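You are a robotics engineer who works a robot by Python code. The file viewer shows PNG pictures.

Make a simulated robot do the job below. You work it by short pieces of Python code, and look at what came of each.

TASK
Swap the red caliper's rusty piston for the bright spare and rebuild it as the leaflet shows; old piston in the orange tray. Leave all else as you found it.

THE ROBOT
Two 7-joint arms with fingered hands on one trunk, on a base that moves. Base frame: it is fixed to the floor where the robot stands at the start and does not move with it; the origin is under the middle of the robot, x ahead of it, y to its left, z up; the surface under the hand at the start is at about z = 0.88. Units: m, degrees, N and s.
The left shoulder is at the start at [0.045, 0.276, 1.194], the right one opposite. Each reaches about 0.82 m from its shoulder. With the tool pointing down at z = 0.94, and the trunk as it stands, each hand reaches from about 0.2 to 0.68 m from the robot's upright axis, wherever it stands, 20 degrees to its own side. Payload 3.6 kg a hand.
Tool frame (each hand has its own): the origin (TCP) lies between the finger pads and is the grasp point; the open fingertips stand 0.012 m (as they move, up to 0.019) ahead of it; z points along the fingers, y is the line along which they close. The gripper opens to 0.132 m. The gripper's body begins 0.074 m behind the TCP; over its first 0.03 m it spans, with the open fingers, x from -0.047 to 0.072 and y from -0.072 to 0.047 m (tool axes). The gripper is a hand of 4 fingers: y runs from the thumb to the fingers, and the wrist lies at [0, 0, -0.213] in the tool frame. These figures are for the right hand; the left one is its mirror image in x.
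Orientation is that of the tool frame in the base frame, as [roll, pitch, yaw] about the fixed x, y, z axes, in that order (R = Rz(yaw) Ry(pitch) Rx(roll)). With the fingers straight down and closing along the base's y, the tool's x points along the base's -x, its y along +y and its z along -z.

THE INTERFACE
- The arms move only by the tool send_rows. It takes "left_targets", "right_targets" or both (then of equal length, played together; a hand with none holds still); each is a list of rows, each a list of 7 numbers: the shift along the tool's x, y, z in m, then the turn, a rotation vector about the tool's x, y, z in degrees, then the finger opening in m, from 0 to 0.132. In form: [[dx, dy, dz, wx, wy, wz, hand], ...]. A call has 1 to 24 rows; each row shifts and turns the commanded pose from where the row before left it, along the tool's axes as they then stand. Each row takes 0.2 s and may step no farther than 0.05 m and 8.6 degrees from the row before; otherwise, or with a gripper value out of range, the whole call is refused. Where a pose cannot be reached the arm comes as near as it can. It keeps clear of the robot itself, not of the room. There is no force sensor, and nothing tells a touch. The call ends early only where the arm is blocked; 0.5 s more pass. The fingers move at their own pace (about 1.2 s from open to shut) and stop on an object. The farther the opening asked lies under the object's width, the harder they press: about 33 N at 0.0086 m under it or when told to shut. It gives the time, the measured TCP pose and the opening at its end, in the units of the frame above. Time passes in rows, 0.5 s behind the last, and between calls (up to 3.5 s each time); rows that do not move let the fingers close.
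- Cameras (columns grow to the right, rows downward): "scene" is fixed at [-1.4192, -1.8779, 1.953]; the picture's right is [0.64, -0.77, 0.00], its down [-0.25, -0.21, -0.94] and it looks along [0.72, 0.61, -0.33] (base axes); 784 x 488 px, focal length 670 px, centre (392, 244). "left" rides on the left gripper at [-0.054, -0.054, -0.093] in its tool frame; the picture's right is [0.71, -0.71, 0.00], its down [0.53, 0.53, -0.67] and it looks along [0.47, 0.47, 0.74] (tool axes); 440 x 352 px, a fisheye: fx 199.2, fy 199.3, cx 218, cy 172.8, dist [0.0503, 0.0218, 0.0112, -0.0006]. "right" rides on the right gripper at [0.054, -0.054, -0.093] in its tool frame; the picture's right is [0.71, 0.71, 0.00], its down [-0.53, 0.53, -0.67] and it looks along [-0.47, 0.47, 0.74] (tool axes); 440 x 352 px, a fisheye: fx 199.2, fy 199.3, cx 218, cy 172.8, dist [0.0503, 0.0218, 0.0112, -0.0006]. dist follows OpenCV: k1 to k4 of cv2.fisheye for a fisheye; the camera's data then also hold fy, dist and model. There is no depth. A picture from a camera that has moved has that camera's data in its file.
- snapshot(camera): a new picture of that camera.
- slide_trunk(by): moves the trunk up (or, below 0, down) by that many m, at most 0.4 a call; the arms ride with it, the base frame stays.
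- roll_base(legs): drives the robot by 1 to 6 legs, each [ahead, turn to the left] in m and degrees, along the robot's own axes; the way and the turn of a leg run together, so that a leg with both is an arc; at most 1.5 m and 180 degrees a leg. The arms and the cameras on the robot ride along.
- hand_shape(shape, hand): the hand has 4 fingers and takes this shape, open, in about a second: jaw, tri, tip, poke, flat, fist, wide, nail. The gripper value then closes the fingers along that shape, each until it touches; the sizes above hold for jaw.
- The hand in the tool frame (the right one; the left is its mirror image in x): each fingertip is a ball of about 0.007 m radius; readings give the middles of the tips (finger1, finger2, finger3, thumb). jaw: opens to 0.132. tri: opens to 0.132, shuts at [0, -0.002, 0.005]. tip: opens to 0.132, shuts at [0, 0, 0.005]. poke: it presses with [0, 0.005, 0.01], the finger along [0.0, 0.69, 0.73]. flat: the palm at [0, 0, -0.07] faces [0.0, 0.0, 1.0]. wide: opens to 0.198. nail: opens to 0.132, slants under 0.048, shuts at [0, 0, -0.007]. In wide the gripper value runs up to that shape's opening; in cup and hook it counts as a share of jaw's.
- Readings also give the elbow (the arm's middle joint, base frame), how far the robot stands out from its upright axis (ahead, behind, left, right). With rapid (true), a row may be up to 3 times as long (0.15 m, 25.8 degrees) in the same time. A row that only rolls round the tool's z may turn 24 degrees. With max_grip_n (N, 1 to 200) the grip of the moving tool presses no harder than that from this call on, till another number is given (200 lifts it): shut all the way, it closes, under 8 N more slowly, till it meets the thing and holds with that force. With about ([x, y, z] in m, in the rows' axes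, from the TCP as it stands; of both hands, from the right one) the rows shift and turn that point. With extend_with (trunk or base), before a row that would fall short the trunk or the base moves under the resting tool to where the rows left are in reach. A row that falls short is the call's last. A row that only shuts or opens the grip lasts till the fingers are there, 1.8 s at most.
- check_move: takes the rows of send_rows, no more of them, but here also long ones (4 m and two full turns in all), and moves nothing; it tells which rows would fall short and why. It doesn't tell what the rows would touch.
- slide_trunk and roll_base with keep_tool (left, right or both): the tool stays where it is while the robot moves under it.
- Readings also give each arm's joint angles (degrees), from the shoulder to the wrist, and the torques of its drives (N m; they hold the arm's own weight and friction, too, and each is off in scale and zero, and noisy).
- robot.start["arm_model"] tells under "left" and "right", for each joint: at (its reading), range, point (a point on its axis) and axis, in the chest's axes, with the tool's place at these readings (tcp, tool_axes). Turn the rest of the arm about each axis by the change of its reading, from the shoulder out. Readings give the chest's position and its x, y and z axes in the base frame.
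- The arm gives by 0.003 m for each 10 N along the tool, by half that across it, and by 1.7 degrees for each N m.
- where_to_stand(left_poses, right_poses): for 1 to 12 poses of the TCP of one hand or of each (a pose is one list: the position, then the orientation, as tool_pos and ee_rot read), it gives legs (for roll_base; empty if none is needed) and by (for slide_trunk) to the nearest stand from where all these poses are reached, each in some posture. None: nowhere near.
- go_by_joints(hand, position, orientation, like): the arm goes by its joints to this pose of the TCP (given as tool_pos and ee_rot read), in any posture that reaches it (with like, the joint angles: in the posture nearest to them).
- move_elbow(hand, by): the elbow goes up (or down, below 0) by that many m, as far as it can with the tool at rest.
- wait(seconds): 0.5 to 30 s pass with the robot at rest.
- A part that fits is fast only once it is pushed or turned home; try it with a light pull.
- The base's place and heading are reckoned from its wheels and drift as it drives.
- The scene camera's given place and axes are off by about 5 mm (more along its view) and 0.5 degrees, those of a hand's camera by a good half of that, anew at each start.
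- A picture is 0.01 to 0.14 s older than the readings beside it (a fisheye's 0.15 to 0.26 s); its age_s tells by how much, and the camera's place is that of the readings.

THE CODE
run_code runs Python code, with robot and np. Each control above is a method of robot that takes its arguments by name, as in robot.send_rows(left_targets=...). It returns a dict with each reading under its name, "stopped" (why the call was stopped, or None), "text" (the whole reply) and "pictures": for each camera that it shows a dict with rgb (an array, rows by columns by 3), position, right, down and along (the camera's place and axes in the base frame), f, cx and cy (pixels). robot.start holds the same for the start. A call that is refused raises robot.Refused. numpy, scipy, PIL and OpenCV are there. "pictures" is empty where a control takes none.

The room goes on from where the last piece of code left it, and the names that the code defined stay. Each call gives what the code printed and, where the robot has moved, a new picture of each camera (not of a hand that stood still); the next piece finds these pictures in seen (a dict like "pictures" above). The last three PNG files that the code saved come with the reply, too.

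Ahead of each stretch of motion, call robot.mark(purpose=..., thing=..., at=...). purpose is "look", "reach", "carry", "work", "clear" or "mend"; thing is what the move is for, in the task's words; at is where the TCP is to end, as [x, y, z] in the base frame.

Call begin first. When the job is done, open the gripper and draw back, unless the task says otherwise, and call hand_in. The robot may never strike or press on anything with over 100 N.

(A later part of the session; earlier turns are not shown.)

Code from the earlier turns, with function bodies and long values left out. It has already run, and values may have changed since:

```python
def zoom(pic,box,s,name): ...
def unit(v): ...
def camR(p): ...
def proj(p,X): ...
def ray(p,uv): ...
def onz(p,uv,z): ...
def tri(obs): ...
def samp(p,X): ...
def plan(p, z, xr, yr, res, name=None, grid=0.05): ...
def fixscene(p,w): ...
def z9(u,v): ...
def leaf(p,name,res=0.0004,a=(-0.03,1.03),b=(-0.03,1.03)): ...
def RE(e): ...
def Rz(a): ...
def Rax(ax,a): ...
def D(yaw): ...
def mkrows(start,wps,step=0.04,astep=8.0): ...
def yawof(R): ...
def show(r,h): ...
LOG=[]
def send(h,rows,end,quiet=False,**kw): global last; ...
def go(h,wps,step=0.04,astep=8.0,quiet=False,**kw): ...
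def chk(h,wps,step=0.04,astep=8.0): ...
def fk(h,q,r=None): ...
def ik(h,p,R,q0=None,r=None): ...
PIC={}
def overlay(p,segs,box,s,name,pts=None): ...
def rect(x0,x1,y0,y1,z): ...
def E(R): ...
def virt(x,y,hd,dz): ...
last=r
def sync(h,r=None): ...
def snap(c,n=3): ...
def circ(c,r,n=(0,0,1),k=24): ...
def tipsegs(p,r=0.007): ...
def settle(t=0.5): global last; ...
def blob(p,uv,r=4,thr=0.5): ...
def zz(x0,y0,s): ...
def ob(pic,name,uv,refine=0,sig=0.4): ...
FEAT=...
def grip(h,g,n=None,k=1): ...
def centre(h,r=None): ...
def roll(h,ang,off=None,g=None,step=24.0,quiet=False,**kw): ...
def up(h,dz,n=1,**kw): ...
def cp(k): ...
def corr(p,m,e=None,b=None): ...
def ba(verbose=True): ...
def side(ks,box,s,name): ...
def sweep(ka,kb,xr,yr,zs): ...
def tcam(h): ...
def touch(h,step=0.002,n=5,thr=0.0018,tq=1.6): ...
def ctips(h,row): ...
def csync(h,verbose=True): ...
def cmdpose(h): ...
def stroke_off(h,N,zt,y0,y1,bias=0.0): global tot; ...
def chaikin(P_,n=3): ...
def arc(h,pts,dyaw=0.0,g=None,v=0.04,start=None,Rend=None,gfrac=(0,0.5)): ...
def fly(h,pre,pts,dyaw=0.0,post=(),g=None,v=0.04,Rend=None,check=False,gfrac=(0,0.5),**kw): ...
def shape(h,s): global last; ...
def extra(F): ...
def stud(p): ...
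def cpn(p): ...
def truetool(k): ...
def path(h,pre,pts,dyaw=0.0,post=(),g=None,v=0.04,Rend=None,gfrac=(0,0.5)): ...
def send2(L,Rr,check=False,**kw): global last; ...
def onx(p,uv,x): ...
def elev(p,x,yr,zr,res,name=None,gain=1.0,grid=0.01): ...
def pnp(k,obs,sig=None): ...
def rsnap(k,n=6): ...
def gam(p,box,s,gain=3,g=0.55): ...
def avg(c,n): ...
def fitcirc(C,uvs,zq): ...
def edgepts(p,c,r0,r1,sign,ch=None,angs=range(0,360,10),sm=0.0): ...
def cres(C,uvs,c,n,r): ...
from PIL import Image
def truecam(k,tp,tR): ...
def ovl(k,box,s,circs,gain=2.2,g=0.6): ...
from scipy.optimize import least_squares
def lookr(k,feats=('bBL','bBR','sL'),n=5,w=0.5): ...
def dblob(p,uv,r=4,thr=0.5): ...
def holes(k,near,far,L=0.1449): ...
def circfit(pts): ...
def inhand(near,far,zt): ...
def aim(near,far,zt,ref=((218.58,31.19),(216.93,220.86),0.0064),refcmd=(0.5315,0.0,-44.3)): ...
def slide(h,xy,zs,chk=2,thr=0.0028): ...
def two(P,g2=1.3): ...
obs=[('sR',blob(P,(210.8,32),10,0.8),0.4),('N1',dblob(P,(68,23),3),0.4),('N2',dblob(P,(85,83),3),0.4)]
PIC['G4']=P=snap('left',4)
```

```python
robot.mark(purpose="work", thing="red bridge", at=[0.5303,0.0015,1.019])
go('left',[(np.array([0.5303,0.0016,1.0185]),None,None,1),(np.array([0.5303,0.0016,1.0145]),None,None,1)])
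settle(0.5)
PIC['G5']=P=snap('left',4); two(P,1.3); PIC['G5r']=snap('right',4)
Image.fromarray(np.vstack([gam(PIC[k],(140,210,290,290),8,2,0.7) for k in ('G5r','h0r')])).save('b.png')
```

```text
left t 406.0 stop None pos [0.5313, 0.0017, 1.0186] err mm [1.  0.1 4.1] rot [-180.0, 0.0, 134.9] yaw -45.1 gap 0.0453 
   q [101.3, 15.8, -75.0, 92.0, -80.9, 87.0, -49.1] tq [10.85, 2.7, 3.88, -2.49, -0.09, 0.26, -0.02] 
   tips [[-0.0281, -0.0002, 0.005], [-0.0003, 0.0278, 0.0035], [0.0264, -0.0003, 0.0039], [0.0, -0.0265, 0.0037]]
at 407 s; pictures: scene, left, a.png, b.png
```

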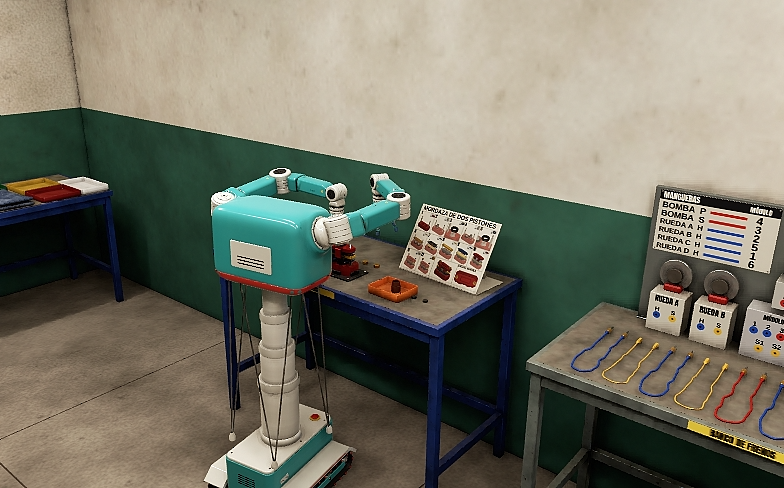

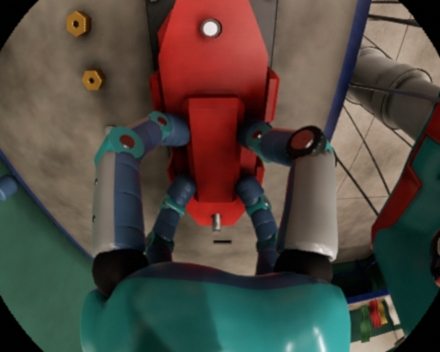

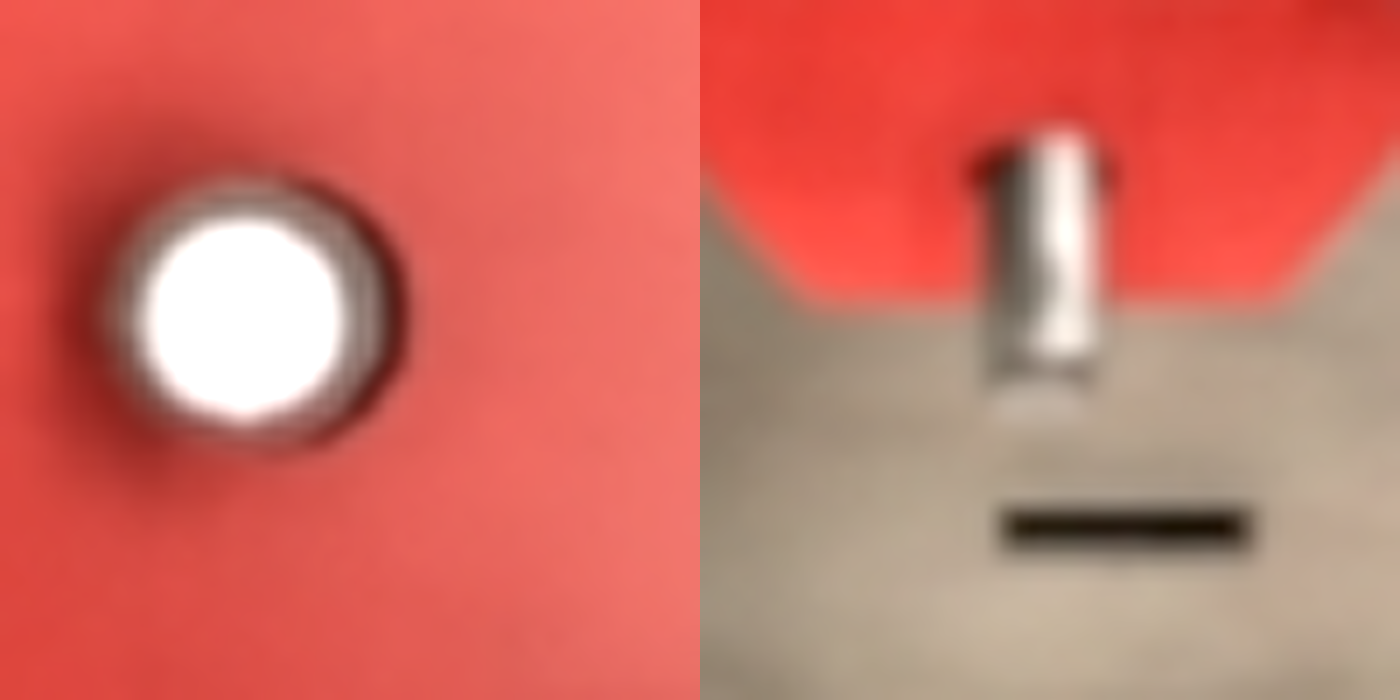

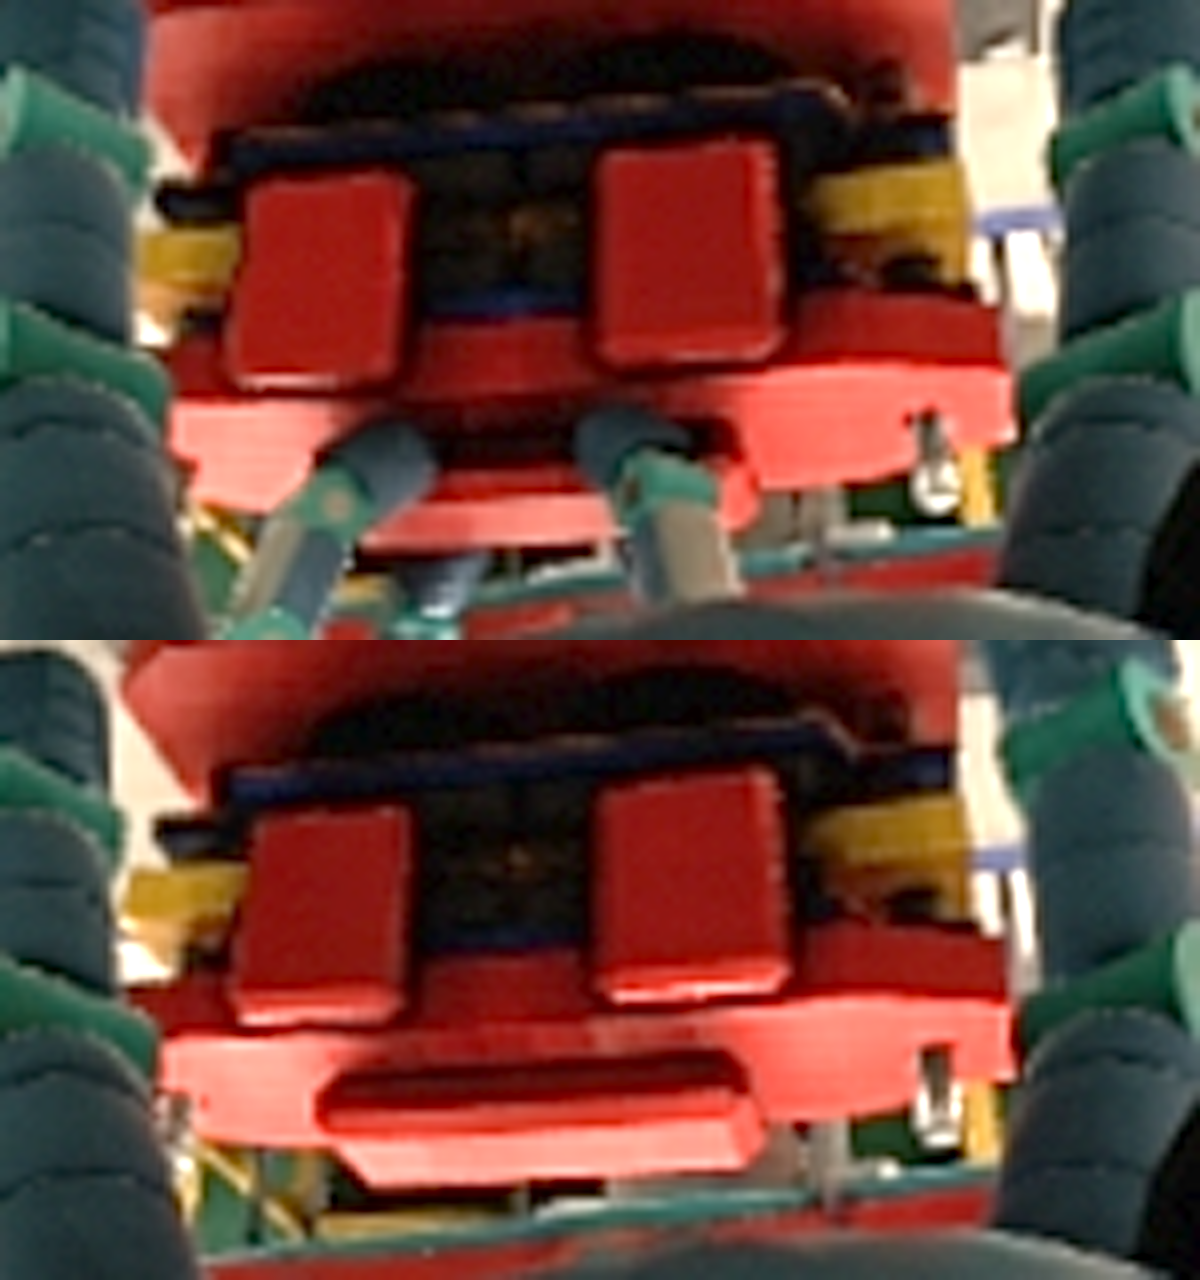

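```python
for k,P in PIC.items():
    if 'tp' in P and k[0] in 'abcdefgw' : print(k,P['hand'],P['tp'].round(4),'yaw %.0f'%yawof(P['tR']),P['tR'][:,2].round(2))
print(robot.start['left_tool_pos'],robot.start['left_ee_rot'],robot.start['right_tool_pos'])
print([(j['at'],j['range']) for j in robot.start['arm_model']['left']['joints']] if 'joints' in robot.start['arm_model']['left'] else robot.start['arm_model']['left'].keys())
```

```text
c1 right [ 0.5301 -0.105   1.0946] yaw 36 [ 0. -0. -1.]
c2 right [ 0.5316 -0.0772  1.062 ] yaw 45 [ 0.  0. -1.]
c3 right [ 0.5309 -0.0748  1.0245] yaw 45 [ 0.  0. -1.]
c4 right [ 0.5306 -0.074   1.0241] yaw 45 [ 0.  0. -1.]
c5 right [ 0.5339 -0.0722  1.0248] yaw 135 [ 0.  0. -1.]
c6 right [ 0.53   -0.069   1.0245] yaw -135 [-0.  0. -1.]
c7 right [ 0.5295 -0.0719  1.0257] yaw -45 [ 0. -0. -1.]
c8 right [ 0.529  -0.0735  1.0244] yaw -3 [ 0.  0. -1.]
c9 right [ 0.5291 -0.0735  1.0247] yaw -3 [-0.  0. -1.]
d0 right [ 0.531  -0.0714  1.0241] yaw 27 [-0.  0. -1.]
d1 right [ 0.5329 -0.0697  1.0247] yaw -3 [-0.  0. -1.]
d2 right [ 0.5329 -0.0697  1.0248] yaw -3 [-0.  0. -1.]
d3 right [ 0.5316 -0.072   1.0262] yaw -3 [-0.  0. -1.]
d4 right [ 0.5327 -0.0721  1.0281] yaw -3 [-0. -0. -1.]
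d5 right [ 0.5346 -0.0729  1.0331] yaw -168 [-0.  0. -1.]
d6 right [ 0.5313 -0.0704  1.0654] yaw -168 [-0.  0. -1.]
e0 right [ 0.68   -0.0918  0.8976] yaw 120 [ 0. -0. -1.]
e1 right [ 0.682  -0.0914  0.9301] yaw 120 [ 0. -0. -1.]
e2 right [0.5305 0.0759 1.0447] yaw 45 [ 0.01 -0.   -1.  ]
e3 right [0.5309 0.0708 1.0251] yaw 45 [ 0.01 -0.   -1.  ]
e4 right [0.5309 0.0708 1.0251] yaw 45 [ 0.01 -0.   -1.  ]
e5 right [0.53   0.0741 1.026 ] yaw -15 [-0. -0. -1.]
e6 right [0.5302 0.0744 1.0311] yaw -15 [-0.  0. -1.]
e7 right [ 0.6797 -0.0255  0.8941] yaw -145 [ 0. -0. -1.]
e8 right [ 0.6808 -0.0257  0.9297] yaw -145 [ 0. -0. -1.]
f0 right [0.5296 0.073  1.0655] yaw 90 [ 0.   -0.01 -1.  ]
f1 right [0.5306 0.0744 1.046 ] yaw 90 [ 0.   -0.01 -1.  ]
f2 right [0.5305 0.0738 1.0075] yaw 117 [-0.   -0.01 -1.  ]
f3 right [0.5301 0.0742 1.0072] yaw 117 [-0.   -0.01 -1.  ]
f4 right [0.5305 0.0734 1.0049] yaw 117 [-0.   -0.01 -1.  ]
f5 right [0.5291 0.0724 1.0064] yaw 117 [ 0.   -0.01 -1.  ]
f6 right [0.5304 0.0736 1.0151] yaw 117 [-0.   -0.01 -1.  ]
f7 right [0.5294 0.0725 1.0538] yaw 117 [-0. -0. -1.]
f8 right [0.6859 0.1157 0.8904] yaw 117 [-0. -0. -1.]
f9 right [0.6856 0.1146 0.92  ] yaw 117 [-0. -0. -1.]
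g0 right [ 0.5303 -0.0737  1.0131] yaw 117 [-0. -0. -1.]
g1 right [ 0.532  -0.0712  1.0054] yaw 117 [-0. -0. -1.]
g2 right [ 0.5309 -0.0728  1.015 ] yaw 117 [-0. -0. -1.]
g3 right [0.6803 0.0549 0.887 ] yaw 117 [-0. -0. -1.]
g4 right [0.68   0.0541 0.921 ] yaw 117 [-0. -0. -1.]
[0.5226, 0.2195, 1.144] [-180.0, 0.0, 180.0] [0.448, -0.2448, 1.0819]
dict_keys(['at', 'range', 'point', 'axis', 'slides', 'tcp', 'tool_axes'])
at 407 s; pictures: none, as the robot has not moved
```

```python
robot.mark(purpose="clear", thing="red bridge", at=[0.50,0.35,1.12])
go('left',[(np.array([0.5303,0.0016,1.0186]),None,0.062,1),(None,None,0.062,2)],quiet=True)
fly('left',[(np.array([0.5303,0.0016,1.04]),None,0.066,1)],[(0.5303,0.005,1.09),(0.52,0.18,1.12),(0.50,0.35,1.12)],0,g=0.09,v=0.048)
settle(0.5)
PIC['G6r']=snap('right',5)
Image.fromarray(np.vstack([gam(PIC[k],(140,210,290,290),8,2,0.7) for k in ('G6r','h0r')])).save('b.png')
for i,r in enumerate(LOG):
    if r.get('right_shape')=='nail' and i<125:
        print(i,r['t'],r['right_tool_pos'],r['right_finger_gap'],r['right_fingertips'],r['right_joint torques'][:3])
```

```text
left t 410.5 stop None pos [0.5007, 0.3499, 1.1206] err mm [ 0.7 -0.1  0.6] rot [-179.8, -0.1, 134.8] yaw -45.2 gap 0.0899 
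   q [89.0, 76.7, -60.0, 116.7, -68.8, 100.3, -82.7] tq [9.56, 1.26, 3.91, -3.74, -0.25, 0.41, -0.01] 
   tips [[-0.0512, 0.0, 0.0058], [-0.0005, 0.0519, 0.0068], [0.0508, -0.0005, 0.005], [-0.0006, -0.052, 0.0049]]
80 132.6 [0.5305, 0.0744, 1.046] 0.0368 [[0.0942, -0.0002, -0.0081], [0.0, 0.0243, -0.0072], [-0.092, 0.0, -0.0059], [0.0003, -0.0249, -0.0068]] [13.94, 3.05, 4.62]
81 135.4 [0.5305, 0.0738, 1.0075] 0.036 [[0.0942, -0.0002, -0.0081], [0.0, 0.0243, -0.0072], [-0.0898, -0.0001, -0.0041], [0.0003, -0.0249, -0.0068]] [13.13, 1.79, 4.32]
82 135.9 [0.5301, 0.0742, 1.0072] 0.036 [[0.0942, -0.0002, -0.0081], [0.0, 0.0243, -0.0072], [-0.0898, -0.0001, -0.0041], [0.0003, -0.0249, -0.0068]] [13.83, 2.56, 3.88]
83 136.3 [0.5305, 0.0734, 1.0049] 0.036 [[0.0942, -0.0002, -0.0081], [0.0, 0.0243, -0.0072], [-0.0898, -0.0001, -0.0041], [0.0003, -0.0249, -0.0068]] [13.91, 2.63, 4.1]
84 137.8 [0.5291, 0.0724, 1.0064] 0.0189 [[0.0871, 0.0002, -0.002], [-0.0009, 0.0148, -0.0065], [-0.0895, 0.0004, -0.0032], [0.0001, -0.0174, -0.0071]] [13.5, 2.25, 4.45]
85 138.9 [0.5304, 0.0736, 1.0151] 0.0182 [[0.0819, 0.0002, 0.0006], [-0.0009, 0.0148, -0.0065], [-0.0811, -0.0002, 0.0008], [0.0001, -0.0174, -0.0071]] [14.32, 2.59, 4.54]
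86 140.2 [0.5294, 0.0725, 1.0538] 0.0182 [[0.0819, 0.0002, 0.0006], [-0.0009, 0.0148, -0.0065], [-0.0789, 0.0002, 0.0018], [-0.0004, -0.0167, -0.006]] [14.35, 2.71, 4.28]
87 143.1 [0.6859, 0.1157, 0.8904] 0.0182 [[0.0819, 0.0002, 0.0006], [-0.0009, 0.0148, -0.0065], [-0.0789, 0.0002, 0.0018], [-0.0004, -0.0167, -0.006]] [16.35, 2.46, 2.69]
88 143.8 [0.6857, 0.1159, 0.8885] 0.0182 [[0.0819, 0.0002, 0.0006], [-0.0009, 0.0148, -0.0065], [-0.0789, 0.0002, 0.0018], [-0.0004, -0.0167, -0.006]] [15.63, 2.18, 3.15]
89 144.2 [0.6851, 0.1158, 0.8869] 0.0182 [[0.0829, -0.0004, 0.0006], [-0.0009, 0.0148, -0.0065], [-0.0801, 0.0003, 0.002], [-0.0004, -0.0167, -0.006]] [13.76, 1.57, 1.86]
90 145.7 [0.6868, 0.115, 0.8838] 0.0359 [[0.096, -0.0002, -0.0087], [-0.0002, 0.0251, -0.0069], [-0.0959, 0.001, -0.0095], [0.0001, -0.0254, -0.0058]] [16.8, 2.28, 3.26]
91 146.8 [0.6856, 0.1146, 0.92] 0.036 [[0.0956, -0.0005, -0.0096], [-0.0002, 0.0251, -0.0069], [-0.0959, 0.001, -0.0095], [0.0001, -0.0254, -0.0058]] [16.49, 2.3, 2.87]
92 150.2 [0.5303, -0.0737, 1.0131] 0.036 [[0.0956, -0.0005, -0.0096], [-0.0002, 0.0251, -0.0069], [-0.0959, 0.001, -0.0095], [0.0001, -0.0254, -0.0058]] [12.92, 2.35, 4.28]
93 151.1 [0.5324, -0.0721, 1.0054] 0.036 [[0.0956, -0.0005, -0.0096], [-0.0002, 0.0251, -0.0069], [-0.0959, 0.001, -0.0095], [0.0001, -0.0254, -0.0058]] [11.95, 2.84, 3.7]
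94 152.6 [0.532, -0.0712, 1.0054] 0.0189 [[0.0912, 0.0002, -0.0059], [-0.0001, 0.0147, -0.007], [-0.0912, 0.0, -0.0047], [0.0002, -0.0174, -0.0068]] [12.29, 2.08, 3.8]
95 153.5 [0.5309, -0.0728, 1.015] 0.0181 [[0.0799, 0.0004, 0.0018], [-0.0002, 0.0157, -0.0064], [-0.08, -0.0005, -0.0001], [0.0002, -0.0174, -0.0068]] [12.63, 2.22, 3.89]
96 157.6 [0.6803, 0.0549, 0.887] 0.018 [[0.0785, -0.0004, 0.0015], [0.0, 0.0146, -0.0068], [-0.0796, -0.0002, 0.0014], [0.0002, -0.0174, -0.0068]] [15.4, 1.67, 3.24]
97 159.2 [0.6803, 0.0555, 0.8872] 0.0355 [[0.0964, -0.0002, -0.0091], [-0.0011, 0.0235, -0.0066], [-0.0954, -0.0005, -0.0092], [0.0002, -0.0242, -0.0069]] [16.37, 3.01, 3.82]
98 160.0 [0.68, 0.0541, 0.921] 0.0355 [[0.0964, -0.0002, -0.0091], [-0.0011, 0.0235, -0.0066], [-0.0954, -0.0005, -0.0092], [0.0002, -0.0242, -0.0069]] [15.95, 2.66, 4.13]
99 164.1 [0.7441, -0.0504, 1.0348] 0.0355 [[0.0964, -0.0002, -0.0091], [-0.0011, 0.0235, -0.0066], [-0.0954, -0.0005, -0.0092], [0.0002, -0.0242, -0.0069]] [16.41, 2.97, 3.99]
at 411 s; pictures: scene, left, b.png
```

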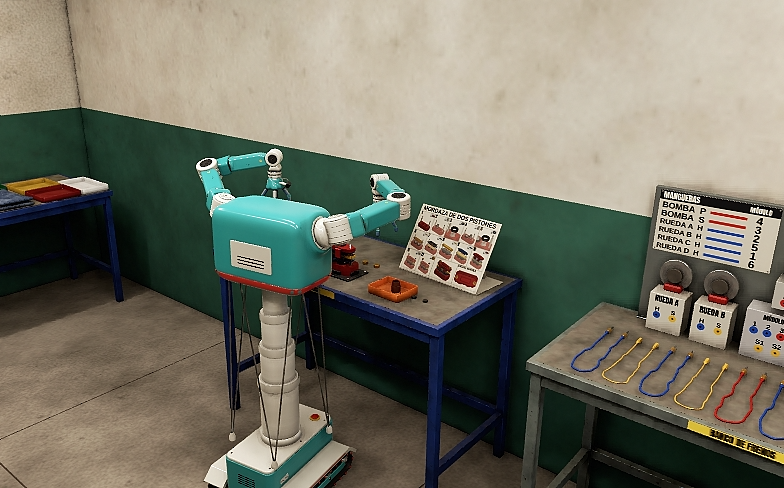

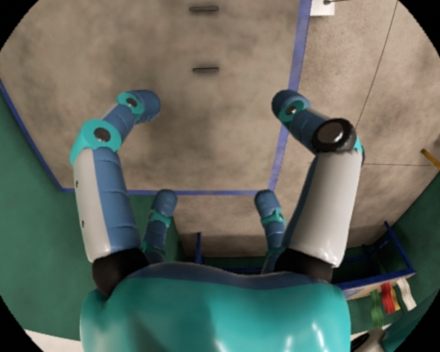

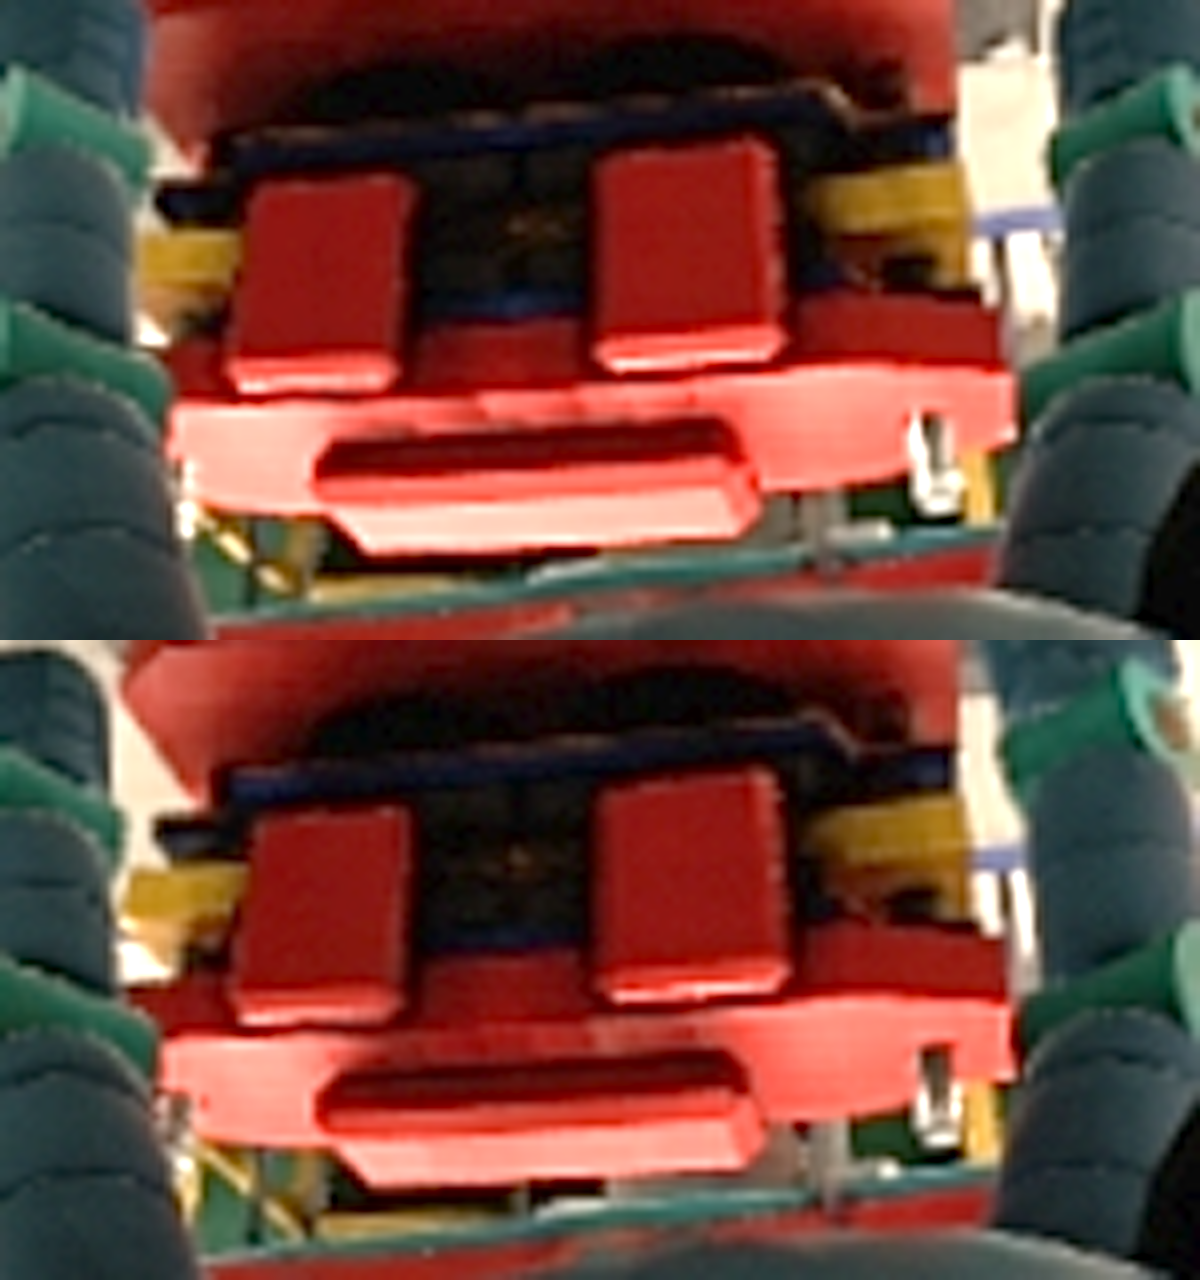

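```python
print(FEAT['W1'],FEAT['W2'])
robot.mark(purpose="reach", thing="washer", at=[0.678,0.0552,0.8815])
shape('right','nail')
fly('right',[],[(0.72,0.0,1.0),(0.678,0.0552,0.95),(0.678,0.0552,0.902)],-8,g=0.036,v=0.025,gfrac=(0,0.2))
settle(1.0); print(last['right_finger_gap'],last['right_fingertips'])
PIC['W0']=P=snap('right',4)
cs=[((0.678,0.0552,0.884),0.012,(0,255,0)),((0.678,0.0552,0.884),0.0044,(255,255,0))]
Image.fromarray(ovl('W0',(150,90,285,215),8,cs,1.2,0.9)).save('a.png')
```

```text
[0.68564963 0.11682296 0.88297193] [0.67991815 0.05443915 0.88497237]
right t 411.9 stop None pos [0.7451, -0.0497, 1.0344] err mm [ 0.1  0.3 -0.6] rot [180.0, 0.0, -55.0] yaw 125.0 gap 0.1321 
   q [89.7, 39.3, -69.4, 71.7, -86.6, 95.4, 26.1] tq [16.71, 3.15, 4.15, 0.38, 0.0, 0.0, 0.02] 
   tips [[0.0959, 0.0002, -0.0087], [0.0003, 0.0731, 0.0048], [-0.0915, 0.0002, -0.0052], [0.0, -0.0726, 0.0049]]
right t 415.3 stop None pos [0.6783, 0.0549, 0.9023] err mm [ 0.3 -0.3  0.3] rot [180.0, 0.1, -63.0] yaw 117.0 gap 0.0359 
   q [82.7, 23.1, -76.3, 72.7, -94.9, 83.8, 48.7] tq [15.56, 3.08, 4.25, 0.33, -0.22, -0.06, -0.04] 
   tips [[0.0918, 0.0003, -0.0045], [-0.0002, 0.0252, -0.0071], [-0.0947, -0.0003, -0.0093], [-0.0007, -0.0245, -0.007]]
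0.036 [[0.0901, -0.0003, -0.0037], [-0.0002, 0.0252, -0.0071], [-0.0947, -0.0003, -0.0093], [-0.0007, -0.0245, -0.007]]
at 416 s; pictures: scene, right, a.png
```

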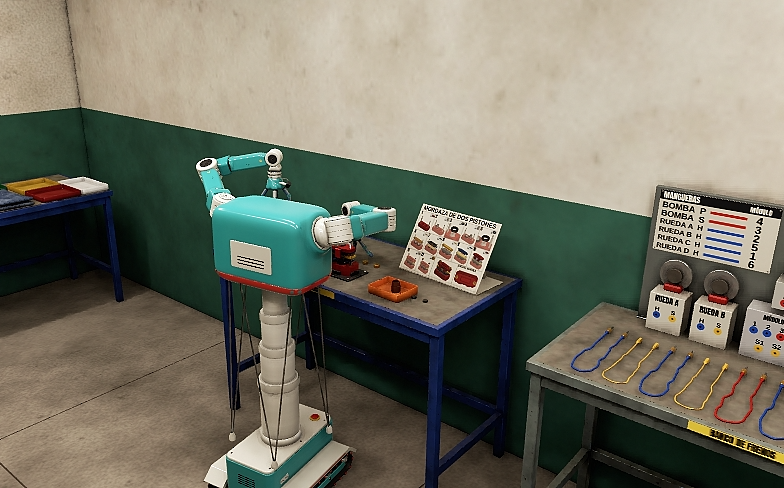

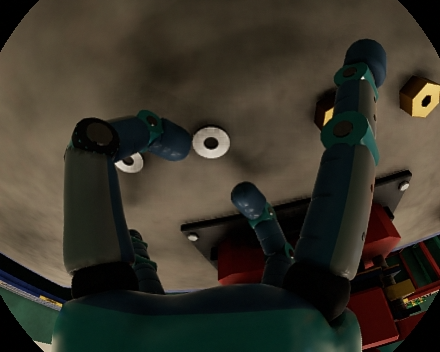

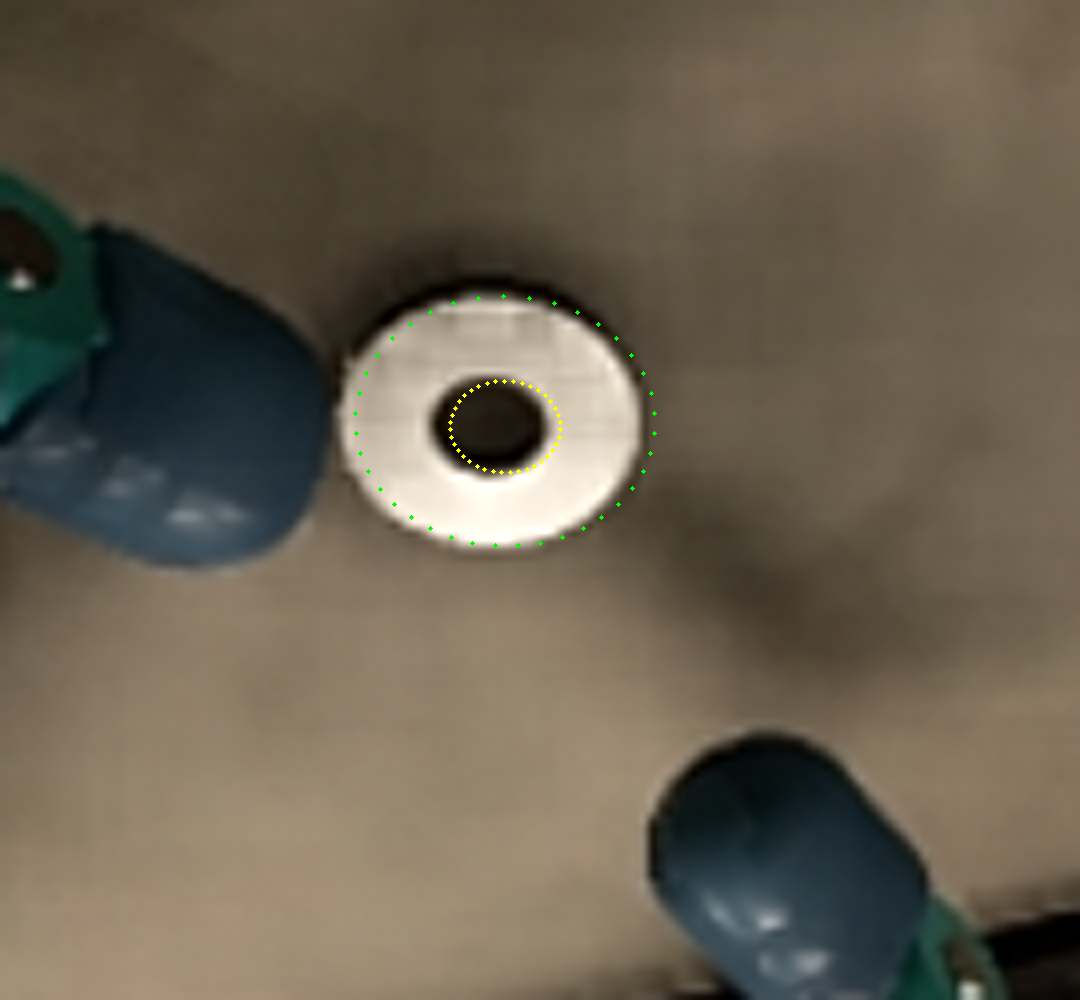

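```python
C=cp('W0'); w=onz(C,(150+490/8-0.5,90+425/8-0.5),0.884); print(w)
xy=w[:2]
go('right',[(np.r_[xy,0.891],None,None,1),(np.r_[xy,0.8855],None,None,1),(np.r_[xy,0.8812],None,None,1)])
settle(0.5); print(last['right_tool_pos'],last['right_joint torques'],last['right_fingertips'])
PIC['W1']=P=snap('right',4)
Image.fromarray(gam(P,(150,110,285,215),8,1.4,0.8)).save('a.png')
```

```text
[0.67866035 0.05627612 0.884     ]
right t 417.4 stop None pos [0.6786, 0.0558, 0.883] err mm [-0.1 -0.5  1.8] rot [180.0, 0.0, -63.1] yaw 116.9 gap 0.036 
   q [81.0, 21.8, -77.4, 70.8, -96.2, 82.0, 47.9] tq [16.16, 2.23, 3.83, 0.66, -0.08, -0.01, -0.06] 
   tips [[0.0901, -0.0003, -0.0037], [-0.0002, 0.0252, -0.0071], [-0.0947, -0.0003, -0.0093], [-0.0007, -0.0245, -0.007]]
[0.6786, 0.0559, 0.8829] [15.83, 2.51, 3.92, 1.22, -0.04, 0.0, -0.11] [[0.0942, 0.0003, -0.0082], [-0.0002, 0.0252, -0.0071], [-0.0947, -0.0003, -0.0093], [-0.0007, -0.0245, -0.007]]
at 418 s; pictures: scene, right, a.png
```

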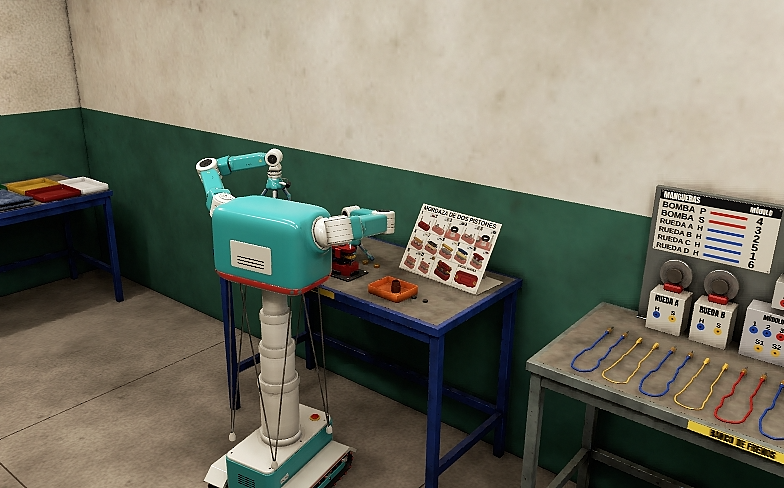

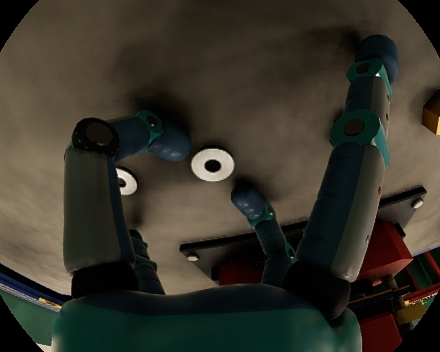

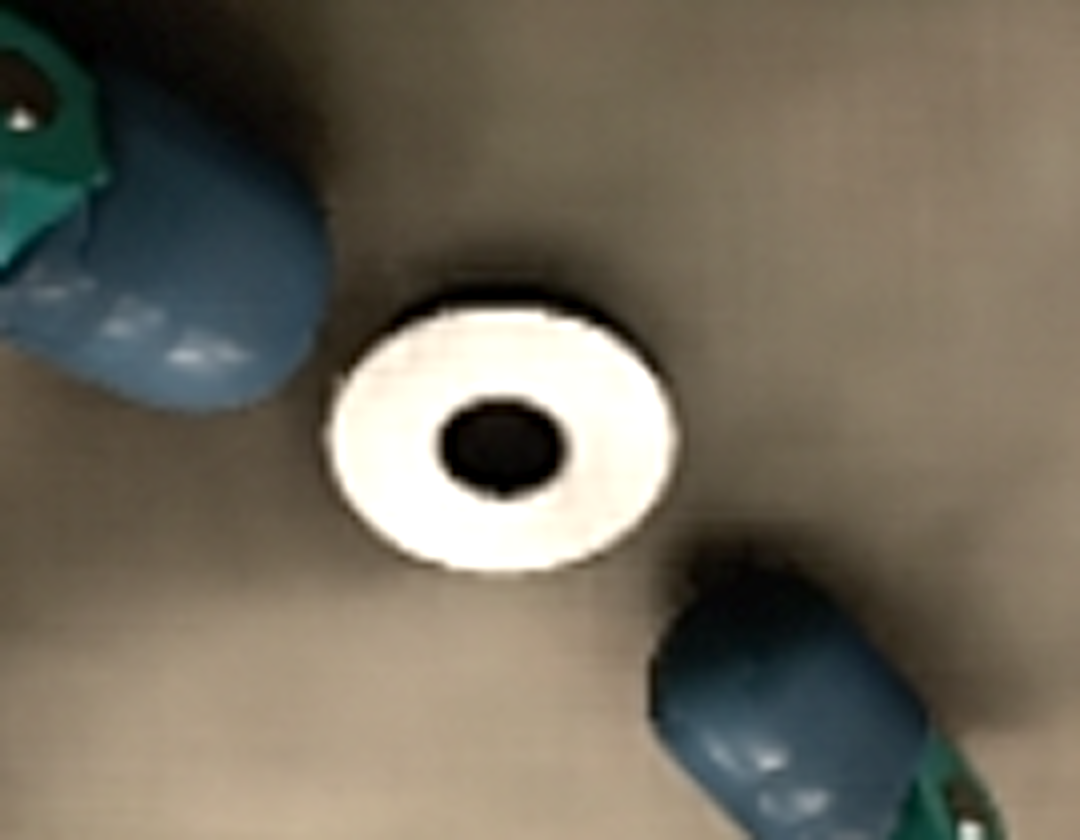

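```python
TCR=tcam('right')
def wfit(P,c0,r0=14,r1=27,R=0.012):
    pts=edgepts(P,c0,r0,r1,-1,angs=range(0,360,12))
    def f(v): return cres(TCR,pts,np.array(v[:3]),np.array([0,0,1.0]),R)*1000
    s=least_squares(f,[0,0,0],x_scale=0.001,loss='soft_l1',f_scale=0.2); return s.x.round(4),np.abs(s.fun).round(1).max()
print(wfit(PIC['W1'],(212.4,164.8)), wfit(PIC['W0'],(210.8,142.6),12,24))
Image.fromarray(np.hstack([gam(PIC[k],(160,120,275,215),5,1.4,0.8) for k in ('g1','g2')])).save('a.png')
print(PIC['W0']['tp'],PIC['W1']['tp'])
```

```text
(array([-0.0003, -0.0004, -0.0017]), np.float64(0.3)) (array([-0.0008, -0.0018,  0.0202]), np.float64(0.9))
[0.6784 0.0544 0.9019] [0.6786 0.0559 0.8829]
at 418 s; pictures: a.png
```

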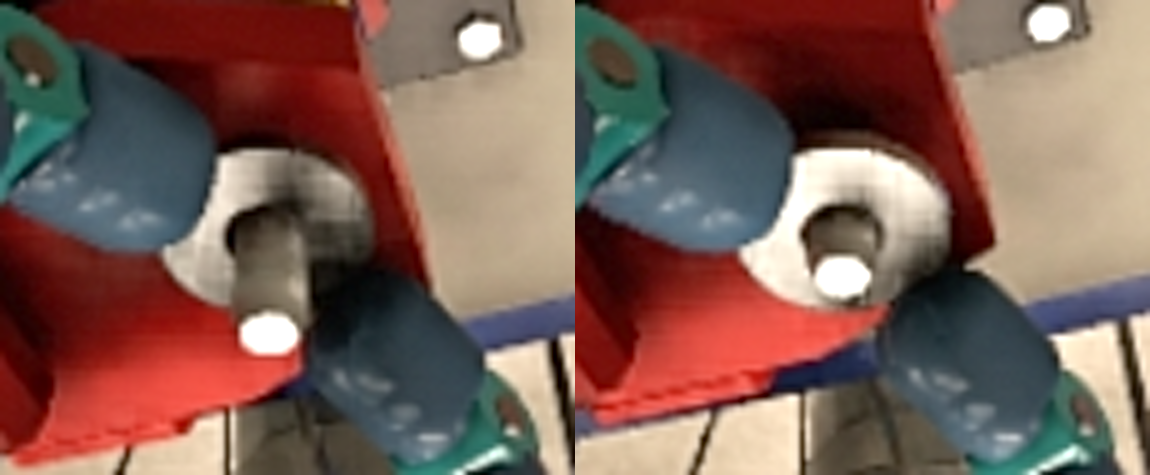

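```python
go('right',[(np.r_[xy,0.8803],None,None,1)])
grip('right',0.0,5)
robot.mark(purpose="carry", thing="washer", at=[0.5314,-0.072,1.006])
go('right',[(np.r_[xy,0.8883],None,None,1),(np.r_[xy,0.8963],None,None,1),(np.r_[xy,0.9043],None,None,1)])
settle(0.5)
PIC['W2']=P=snap('right',4)
Image.fromarray(gam(P,(150,110,285,215),8,1.4,0.8)).save('a.png')
print(wfit(P,(212.6,165)))
```

```text
right t 418.3 stop None pos [0.6796, 0.0544, 0.8814] err mm [ 0.9 -1.9  1.1] rot [180.0, 0.1, -63.1] yaw 116.9 gap 0.036 
   q [80.9, 21.8, -77.5, 70.9, -96.2, 81.9, 47.9] tq [16.03, 2.43, 3.8, 1.09, -0.08, -0.13, 0.0] 
   tips [[0.0942, 0.0003, -0.0082], [-0.0002, 0.0252, -0.0071], [-0.0947, -0.0003, -0.0093], [-0.0007, -0.0245, -0.007]]
right t 420.0 stop None pos [0.6789, 0.0556, 0.8815] err mm [ 0.2 -0.7  1.2] rot [180.0, 0.1, -63.1] yaw 116.9 gap 0.0184 
   q [81.0, 21.7, -77.5, 70.6, -96.2, 81.9, 47.8] tq [15.68, 2.44, 3.32, 0.74, -0.04, 0.03, -0.05] 
   tips [[0.0904, 0.0002, -0.0048], [0.0002, 0.0154, -0.0075], [-0.0898, -0.0001, -0.0039], [-0.0001, -0.0171, -0.0073]]
right t 421.0 stop None pos [0.6795, 0.0569, 0.9046] err mm [0.8 0.6 0.3] rot [180.0, 0.1, -63.1] yaw 116.9 gap 0.0183 
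   q [82.8, 22.8, -76.3, 72.2, -94.8, 83.8, 48.5] tq [16.14, 2.6, 4.34, 0.49, 0.03, 0.13, -0.16] 
   tips [[0.086, -0.001, -0.0008], [0.0002, 0.0154, -0.0075], [-0.0843, 0.0, 0.0004], [-0.0001, -0.0171, -0.0073]]
(array([-0.001 , -0.0001, -0.0017]), np.float64(4.2))
at 422 s; pictures: scene, right, a.png
```

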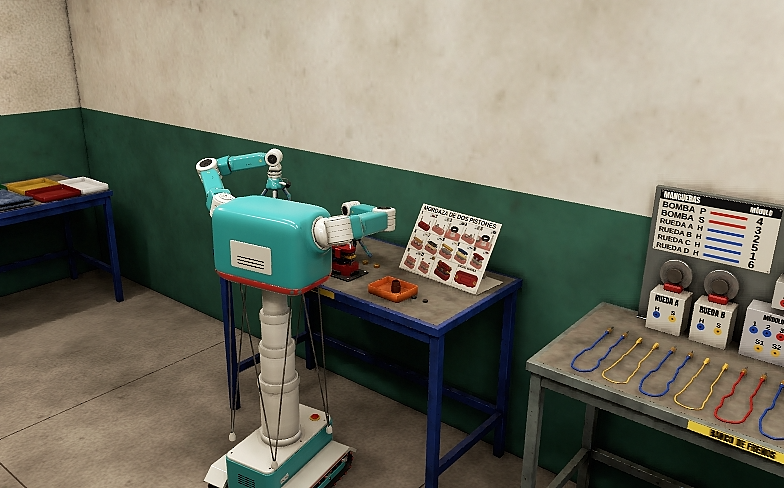

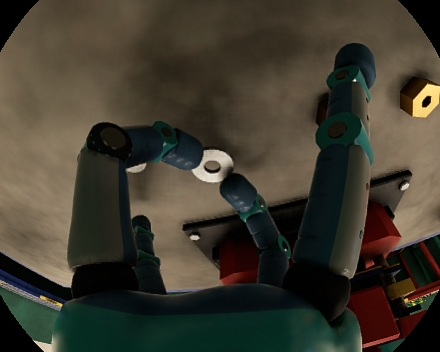

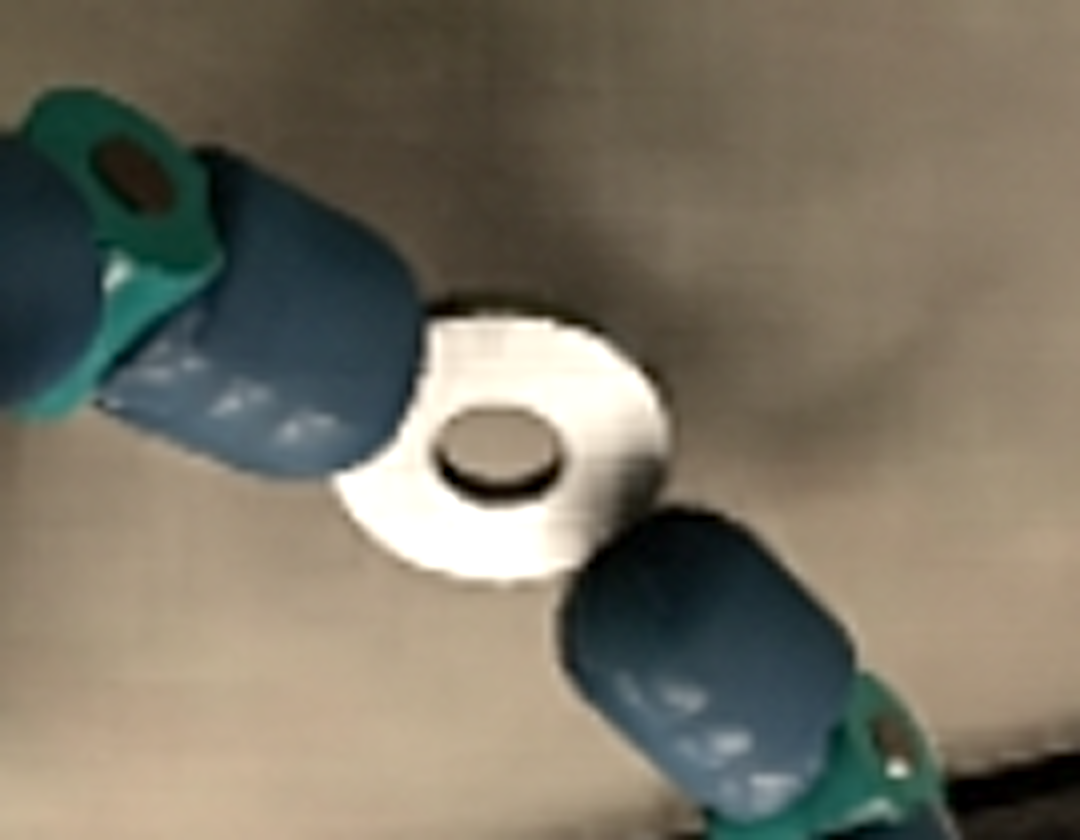

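```python
def whole(P,c0=(212.2,166.2)):
    # washer's top-face centre in the tool frame, from the free parts of its rim
    pts=edgepts(P,c0,12,27,-1,angs=list(range(-110,1,10))+list(range(70,161,10)))
    f=lambda v: cres(TCR,pts,np.array(v[:3]),np.array([0,0,1.0]),0.012)*1000
    s=least_squares(f,[0,0,0],x_scale=0.001,loss='soft_l1',f_scale=0.2); return s.x,np.abs(s.fun).round(1).max()
wt,_=whole(PIC['W2']); print(wt.round(4),_)
tx=FEAT['sR'][:2]-(D(117)@wt)[:2]; print(tx)
fly('right',[(np.r_[xy,0.92],None,None,1)],[(xy[0],xy[1],1.02),(0.61,-0.005,1.065),(tx[0]+0.005,tx[1]+0.003,1.06),(tx[0],tx[1],1.045)],0,post=[(np.r_[tx,1.035],None,None,1),(np.r_[tx,1.0285],None,None,1)],v=0.03)
settle(0.5)
PIC['W3']=P=snap('right',4)
Image.fromarray(gam(P,(180,135,245,195),15,1.2,0.9)).save('a.png')
```

```text
[-0.0006 -0.0004 -0.0022] 3.5
[ 0.53138803 -0.07275133]
right t 425.3 stop None pos [0.5323, -0.0757, 1.0282] err mm [ 0.9 -2.9 -0.3] rot [180.0, 0.1, -63.1] yaw 116.9 gap 0.0183 
   q [85.3, 52.6, -64.4, 126.4, -81.0, 93.4, 75.2] tq [11.87, 2.84, 3.73, -0.33, -0.09, -0.1, -0.08] 
   tips [[0.086, -0.001, -0.0008], [0.0002, 0.0154, -0.0075], [-0.0843, 0.0, 0.0004], [-0.0001, -0.0171, -0.0073]]
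at 426 s; pictures: scene, right, a.png
```

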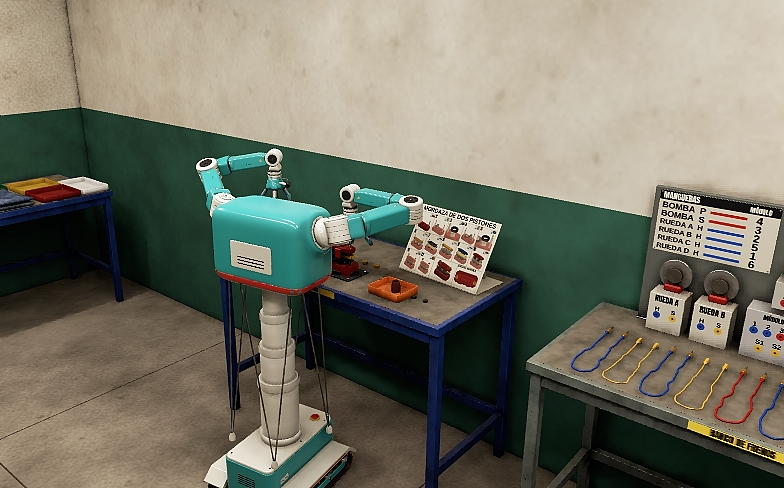

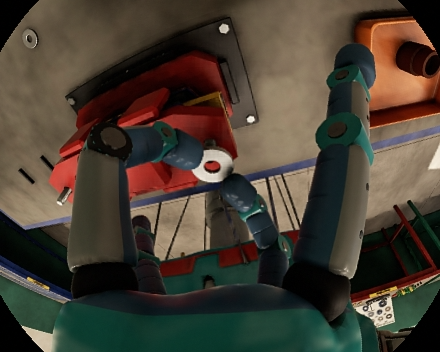

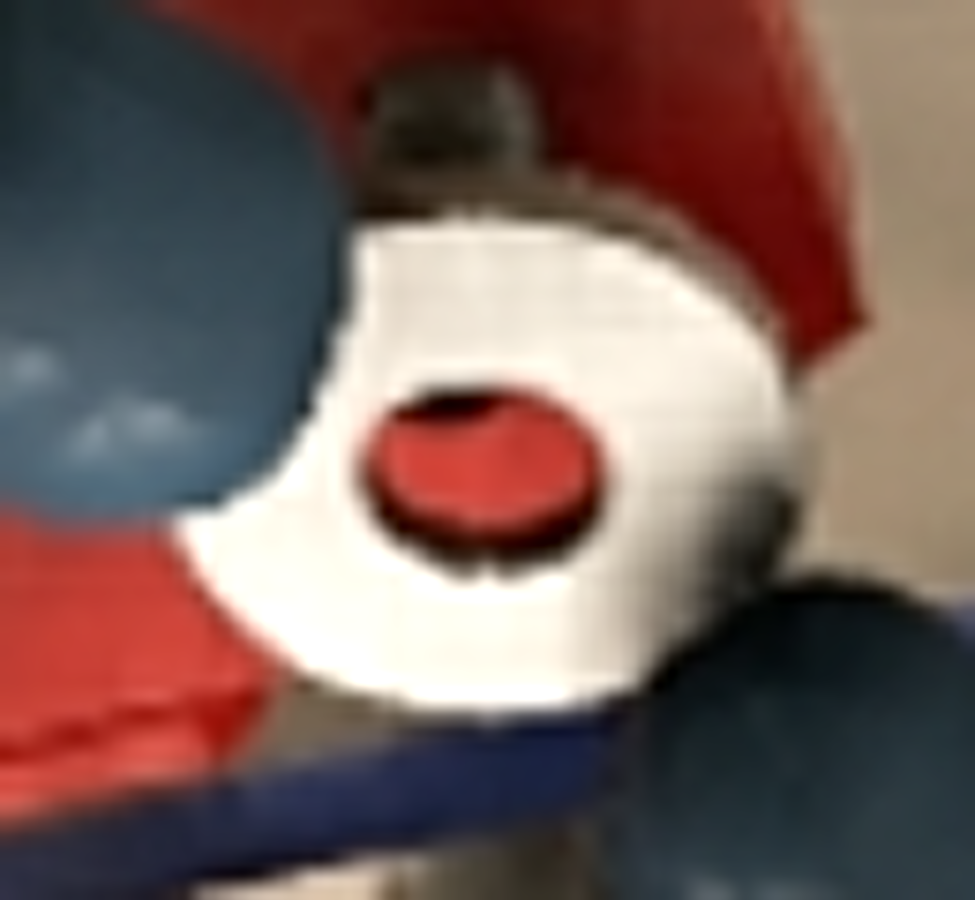

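```python
def posefit(k,feats,r=4):
    P=PIC[k]; C=cp(k); obs=[]
    for f in feats:
        u=proj(C,FEAT[f]); b=blob(P,u,r); obs.append((f,b,0.3))
    return pnp(k,obs)
tp,tR=posefit('W3',('bBR','bFR','bBL'))
wt2,_=whole(PIC['W3']); print(wt2.round(4))
wc=tp+tR@wt; print('washer top centre',wc.round(4),'stud',FEAT['sR'].round(4))
cs=[(FEAT['sR'],0.003,(0,255,0)),((0.5314,-0.072,1.006),0.004,(0,255,255)),(wc,0.0046,(255,0,0)),(wc,0.012,(255,0,0))]
Image.fromarray(ovl('W3',(180,135,245,195),15,cs,1.2,0.9)).save('a.png')
```

```text
W3 true tool [ 0.5318 -0.0749  1.0281] yaw 116.97 z [-9.e-04  3.e-04 -1.e+00] cmd [ 0.5314 -0.0728  1.0285] res [ 0.  -0.1 -0.2  0.4  0.3 -0.7]
[-0.0008 -0.0004 -0.0022]
washer top centre [ 0.5318 -0.0741  1.0303] stud [ 0.5314 -0.072   1.0234]
at 426 s; pictures: a.png
```

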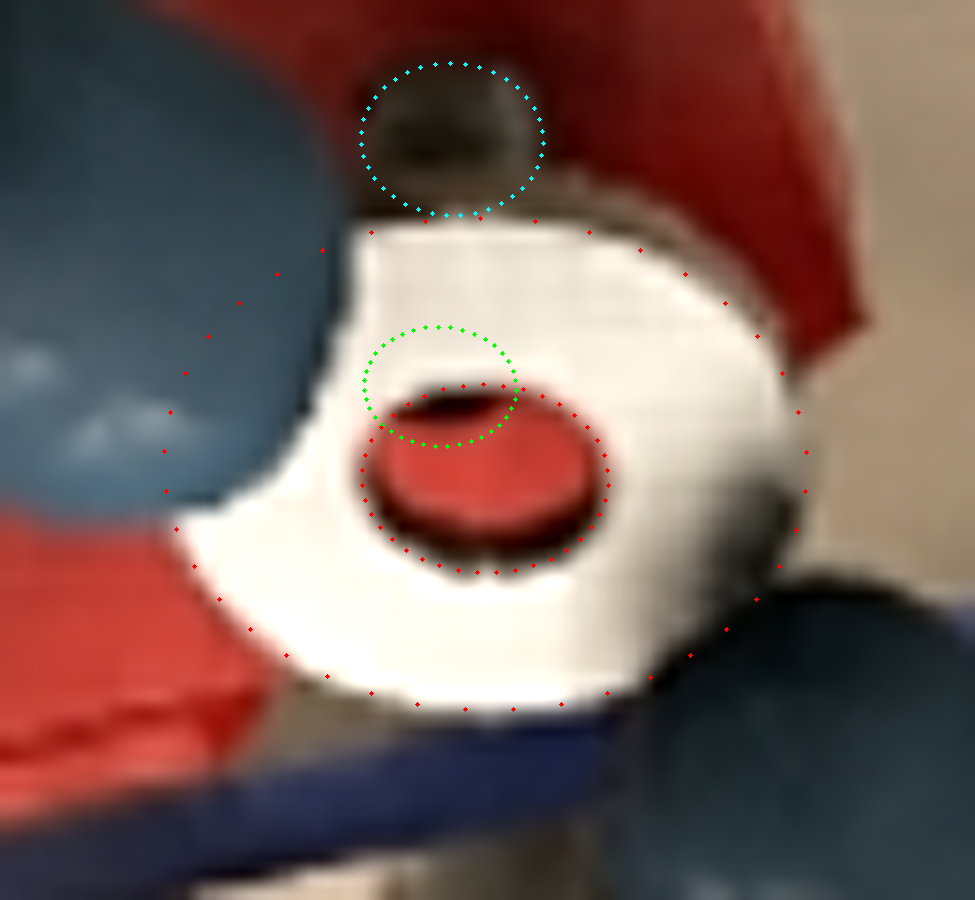

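```python
go('right',[(np.array([0.5316,-0.0710,1.0255]),None,None,1)])
settle(0.5)
PIC['W4']=P=snap('right',4)
tp,tR=posefit('W4',('bBR','bFR','bBL'))
wc=tp+tR@wt; print('washer top centre',wc.round(4))
cs=[(FEAT['sR'],0.003,(0,255,0)),((0.5314,-0.072,1.006),0.004,(0,255,255))]
Image.fromarray(ovl('W4',(180,135,245,195),15,cs,1.2,0.9)).save('a.png')
```

```text
right t 426.2 stop None pos [0.5337, -0.0721, 1.0247] err mm [ 2.1 -1.1 -0.8] rot [180.0, 0.1, -63.1] yaw 116.9 gap 0.0183 
   q [85.1, 52.1, -64.8, 126.2, -81.6, 93.2, 75.4] tq [12.25, 1.77, 3.74, -0.34, -0.14, -0.06, -0.12] 
   tips [[0.086, -0.001, -0.0008], [0.0002, 0.0154, -0.0075], [-0.0843, 0.0, 0.0004], [-0.0001, -0.0171, -0.0073]]
W4 true tool [ 0.5322 -0.0727  1.025 ] yaw 116.90 z [ 6.e-04  1.e-04 -1.e+00] cmd [ 0.5316 -0.071   1.0255] res [ 0.4 -0.3 -0.5  0.4 -0.1 -0.2]
washer top centre [ 0.5322 -0.0719  1.0273]
at 427 s; pictures: scene, right, a.png
```

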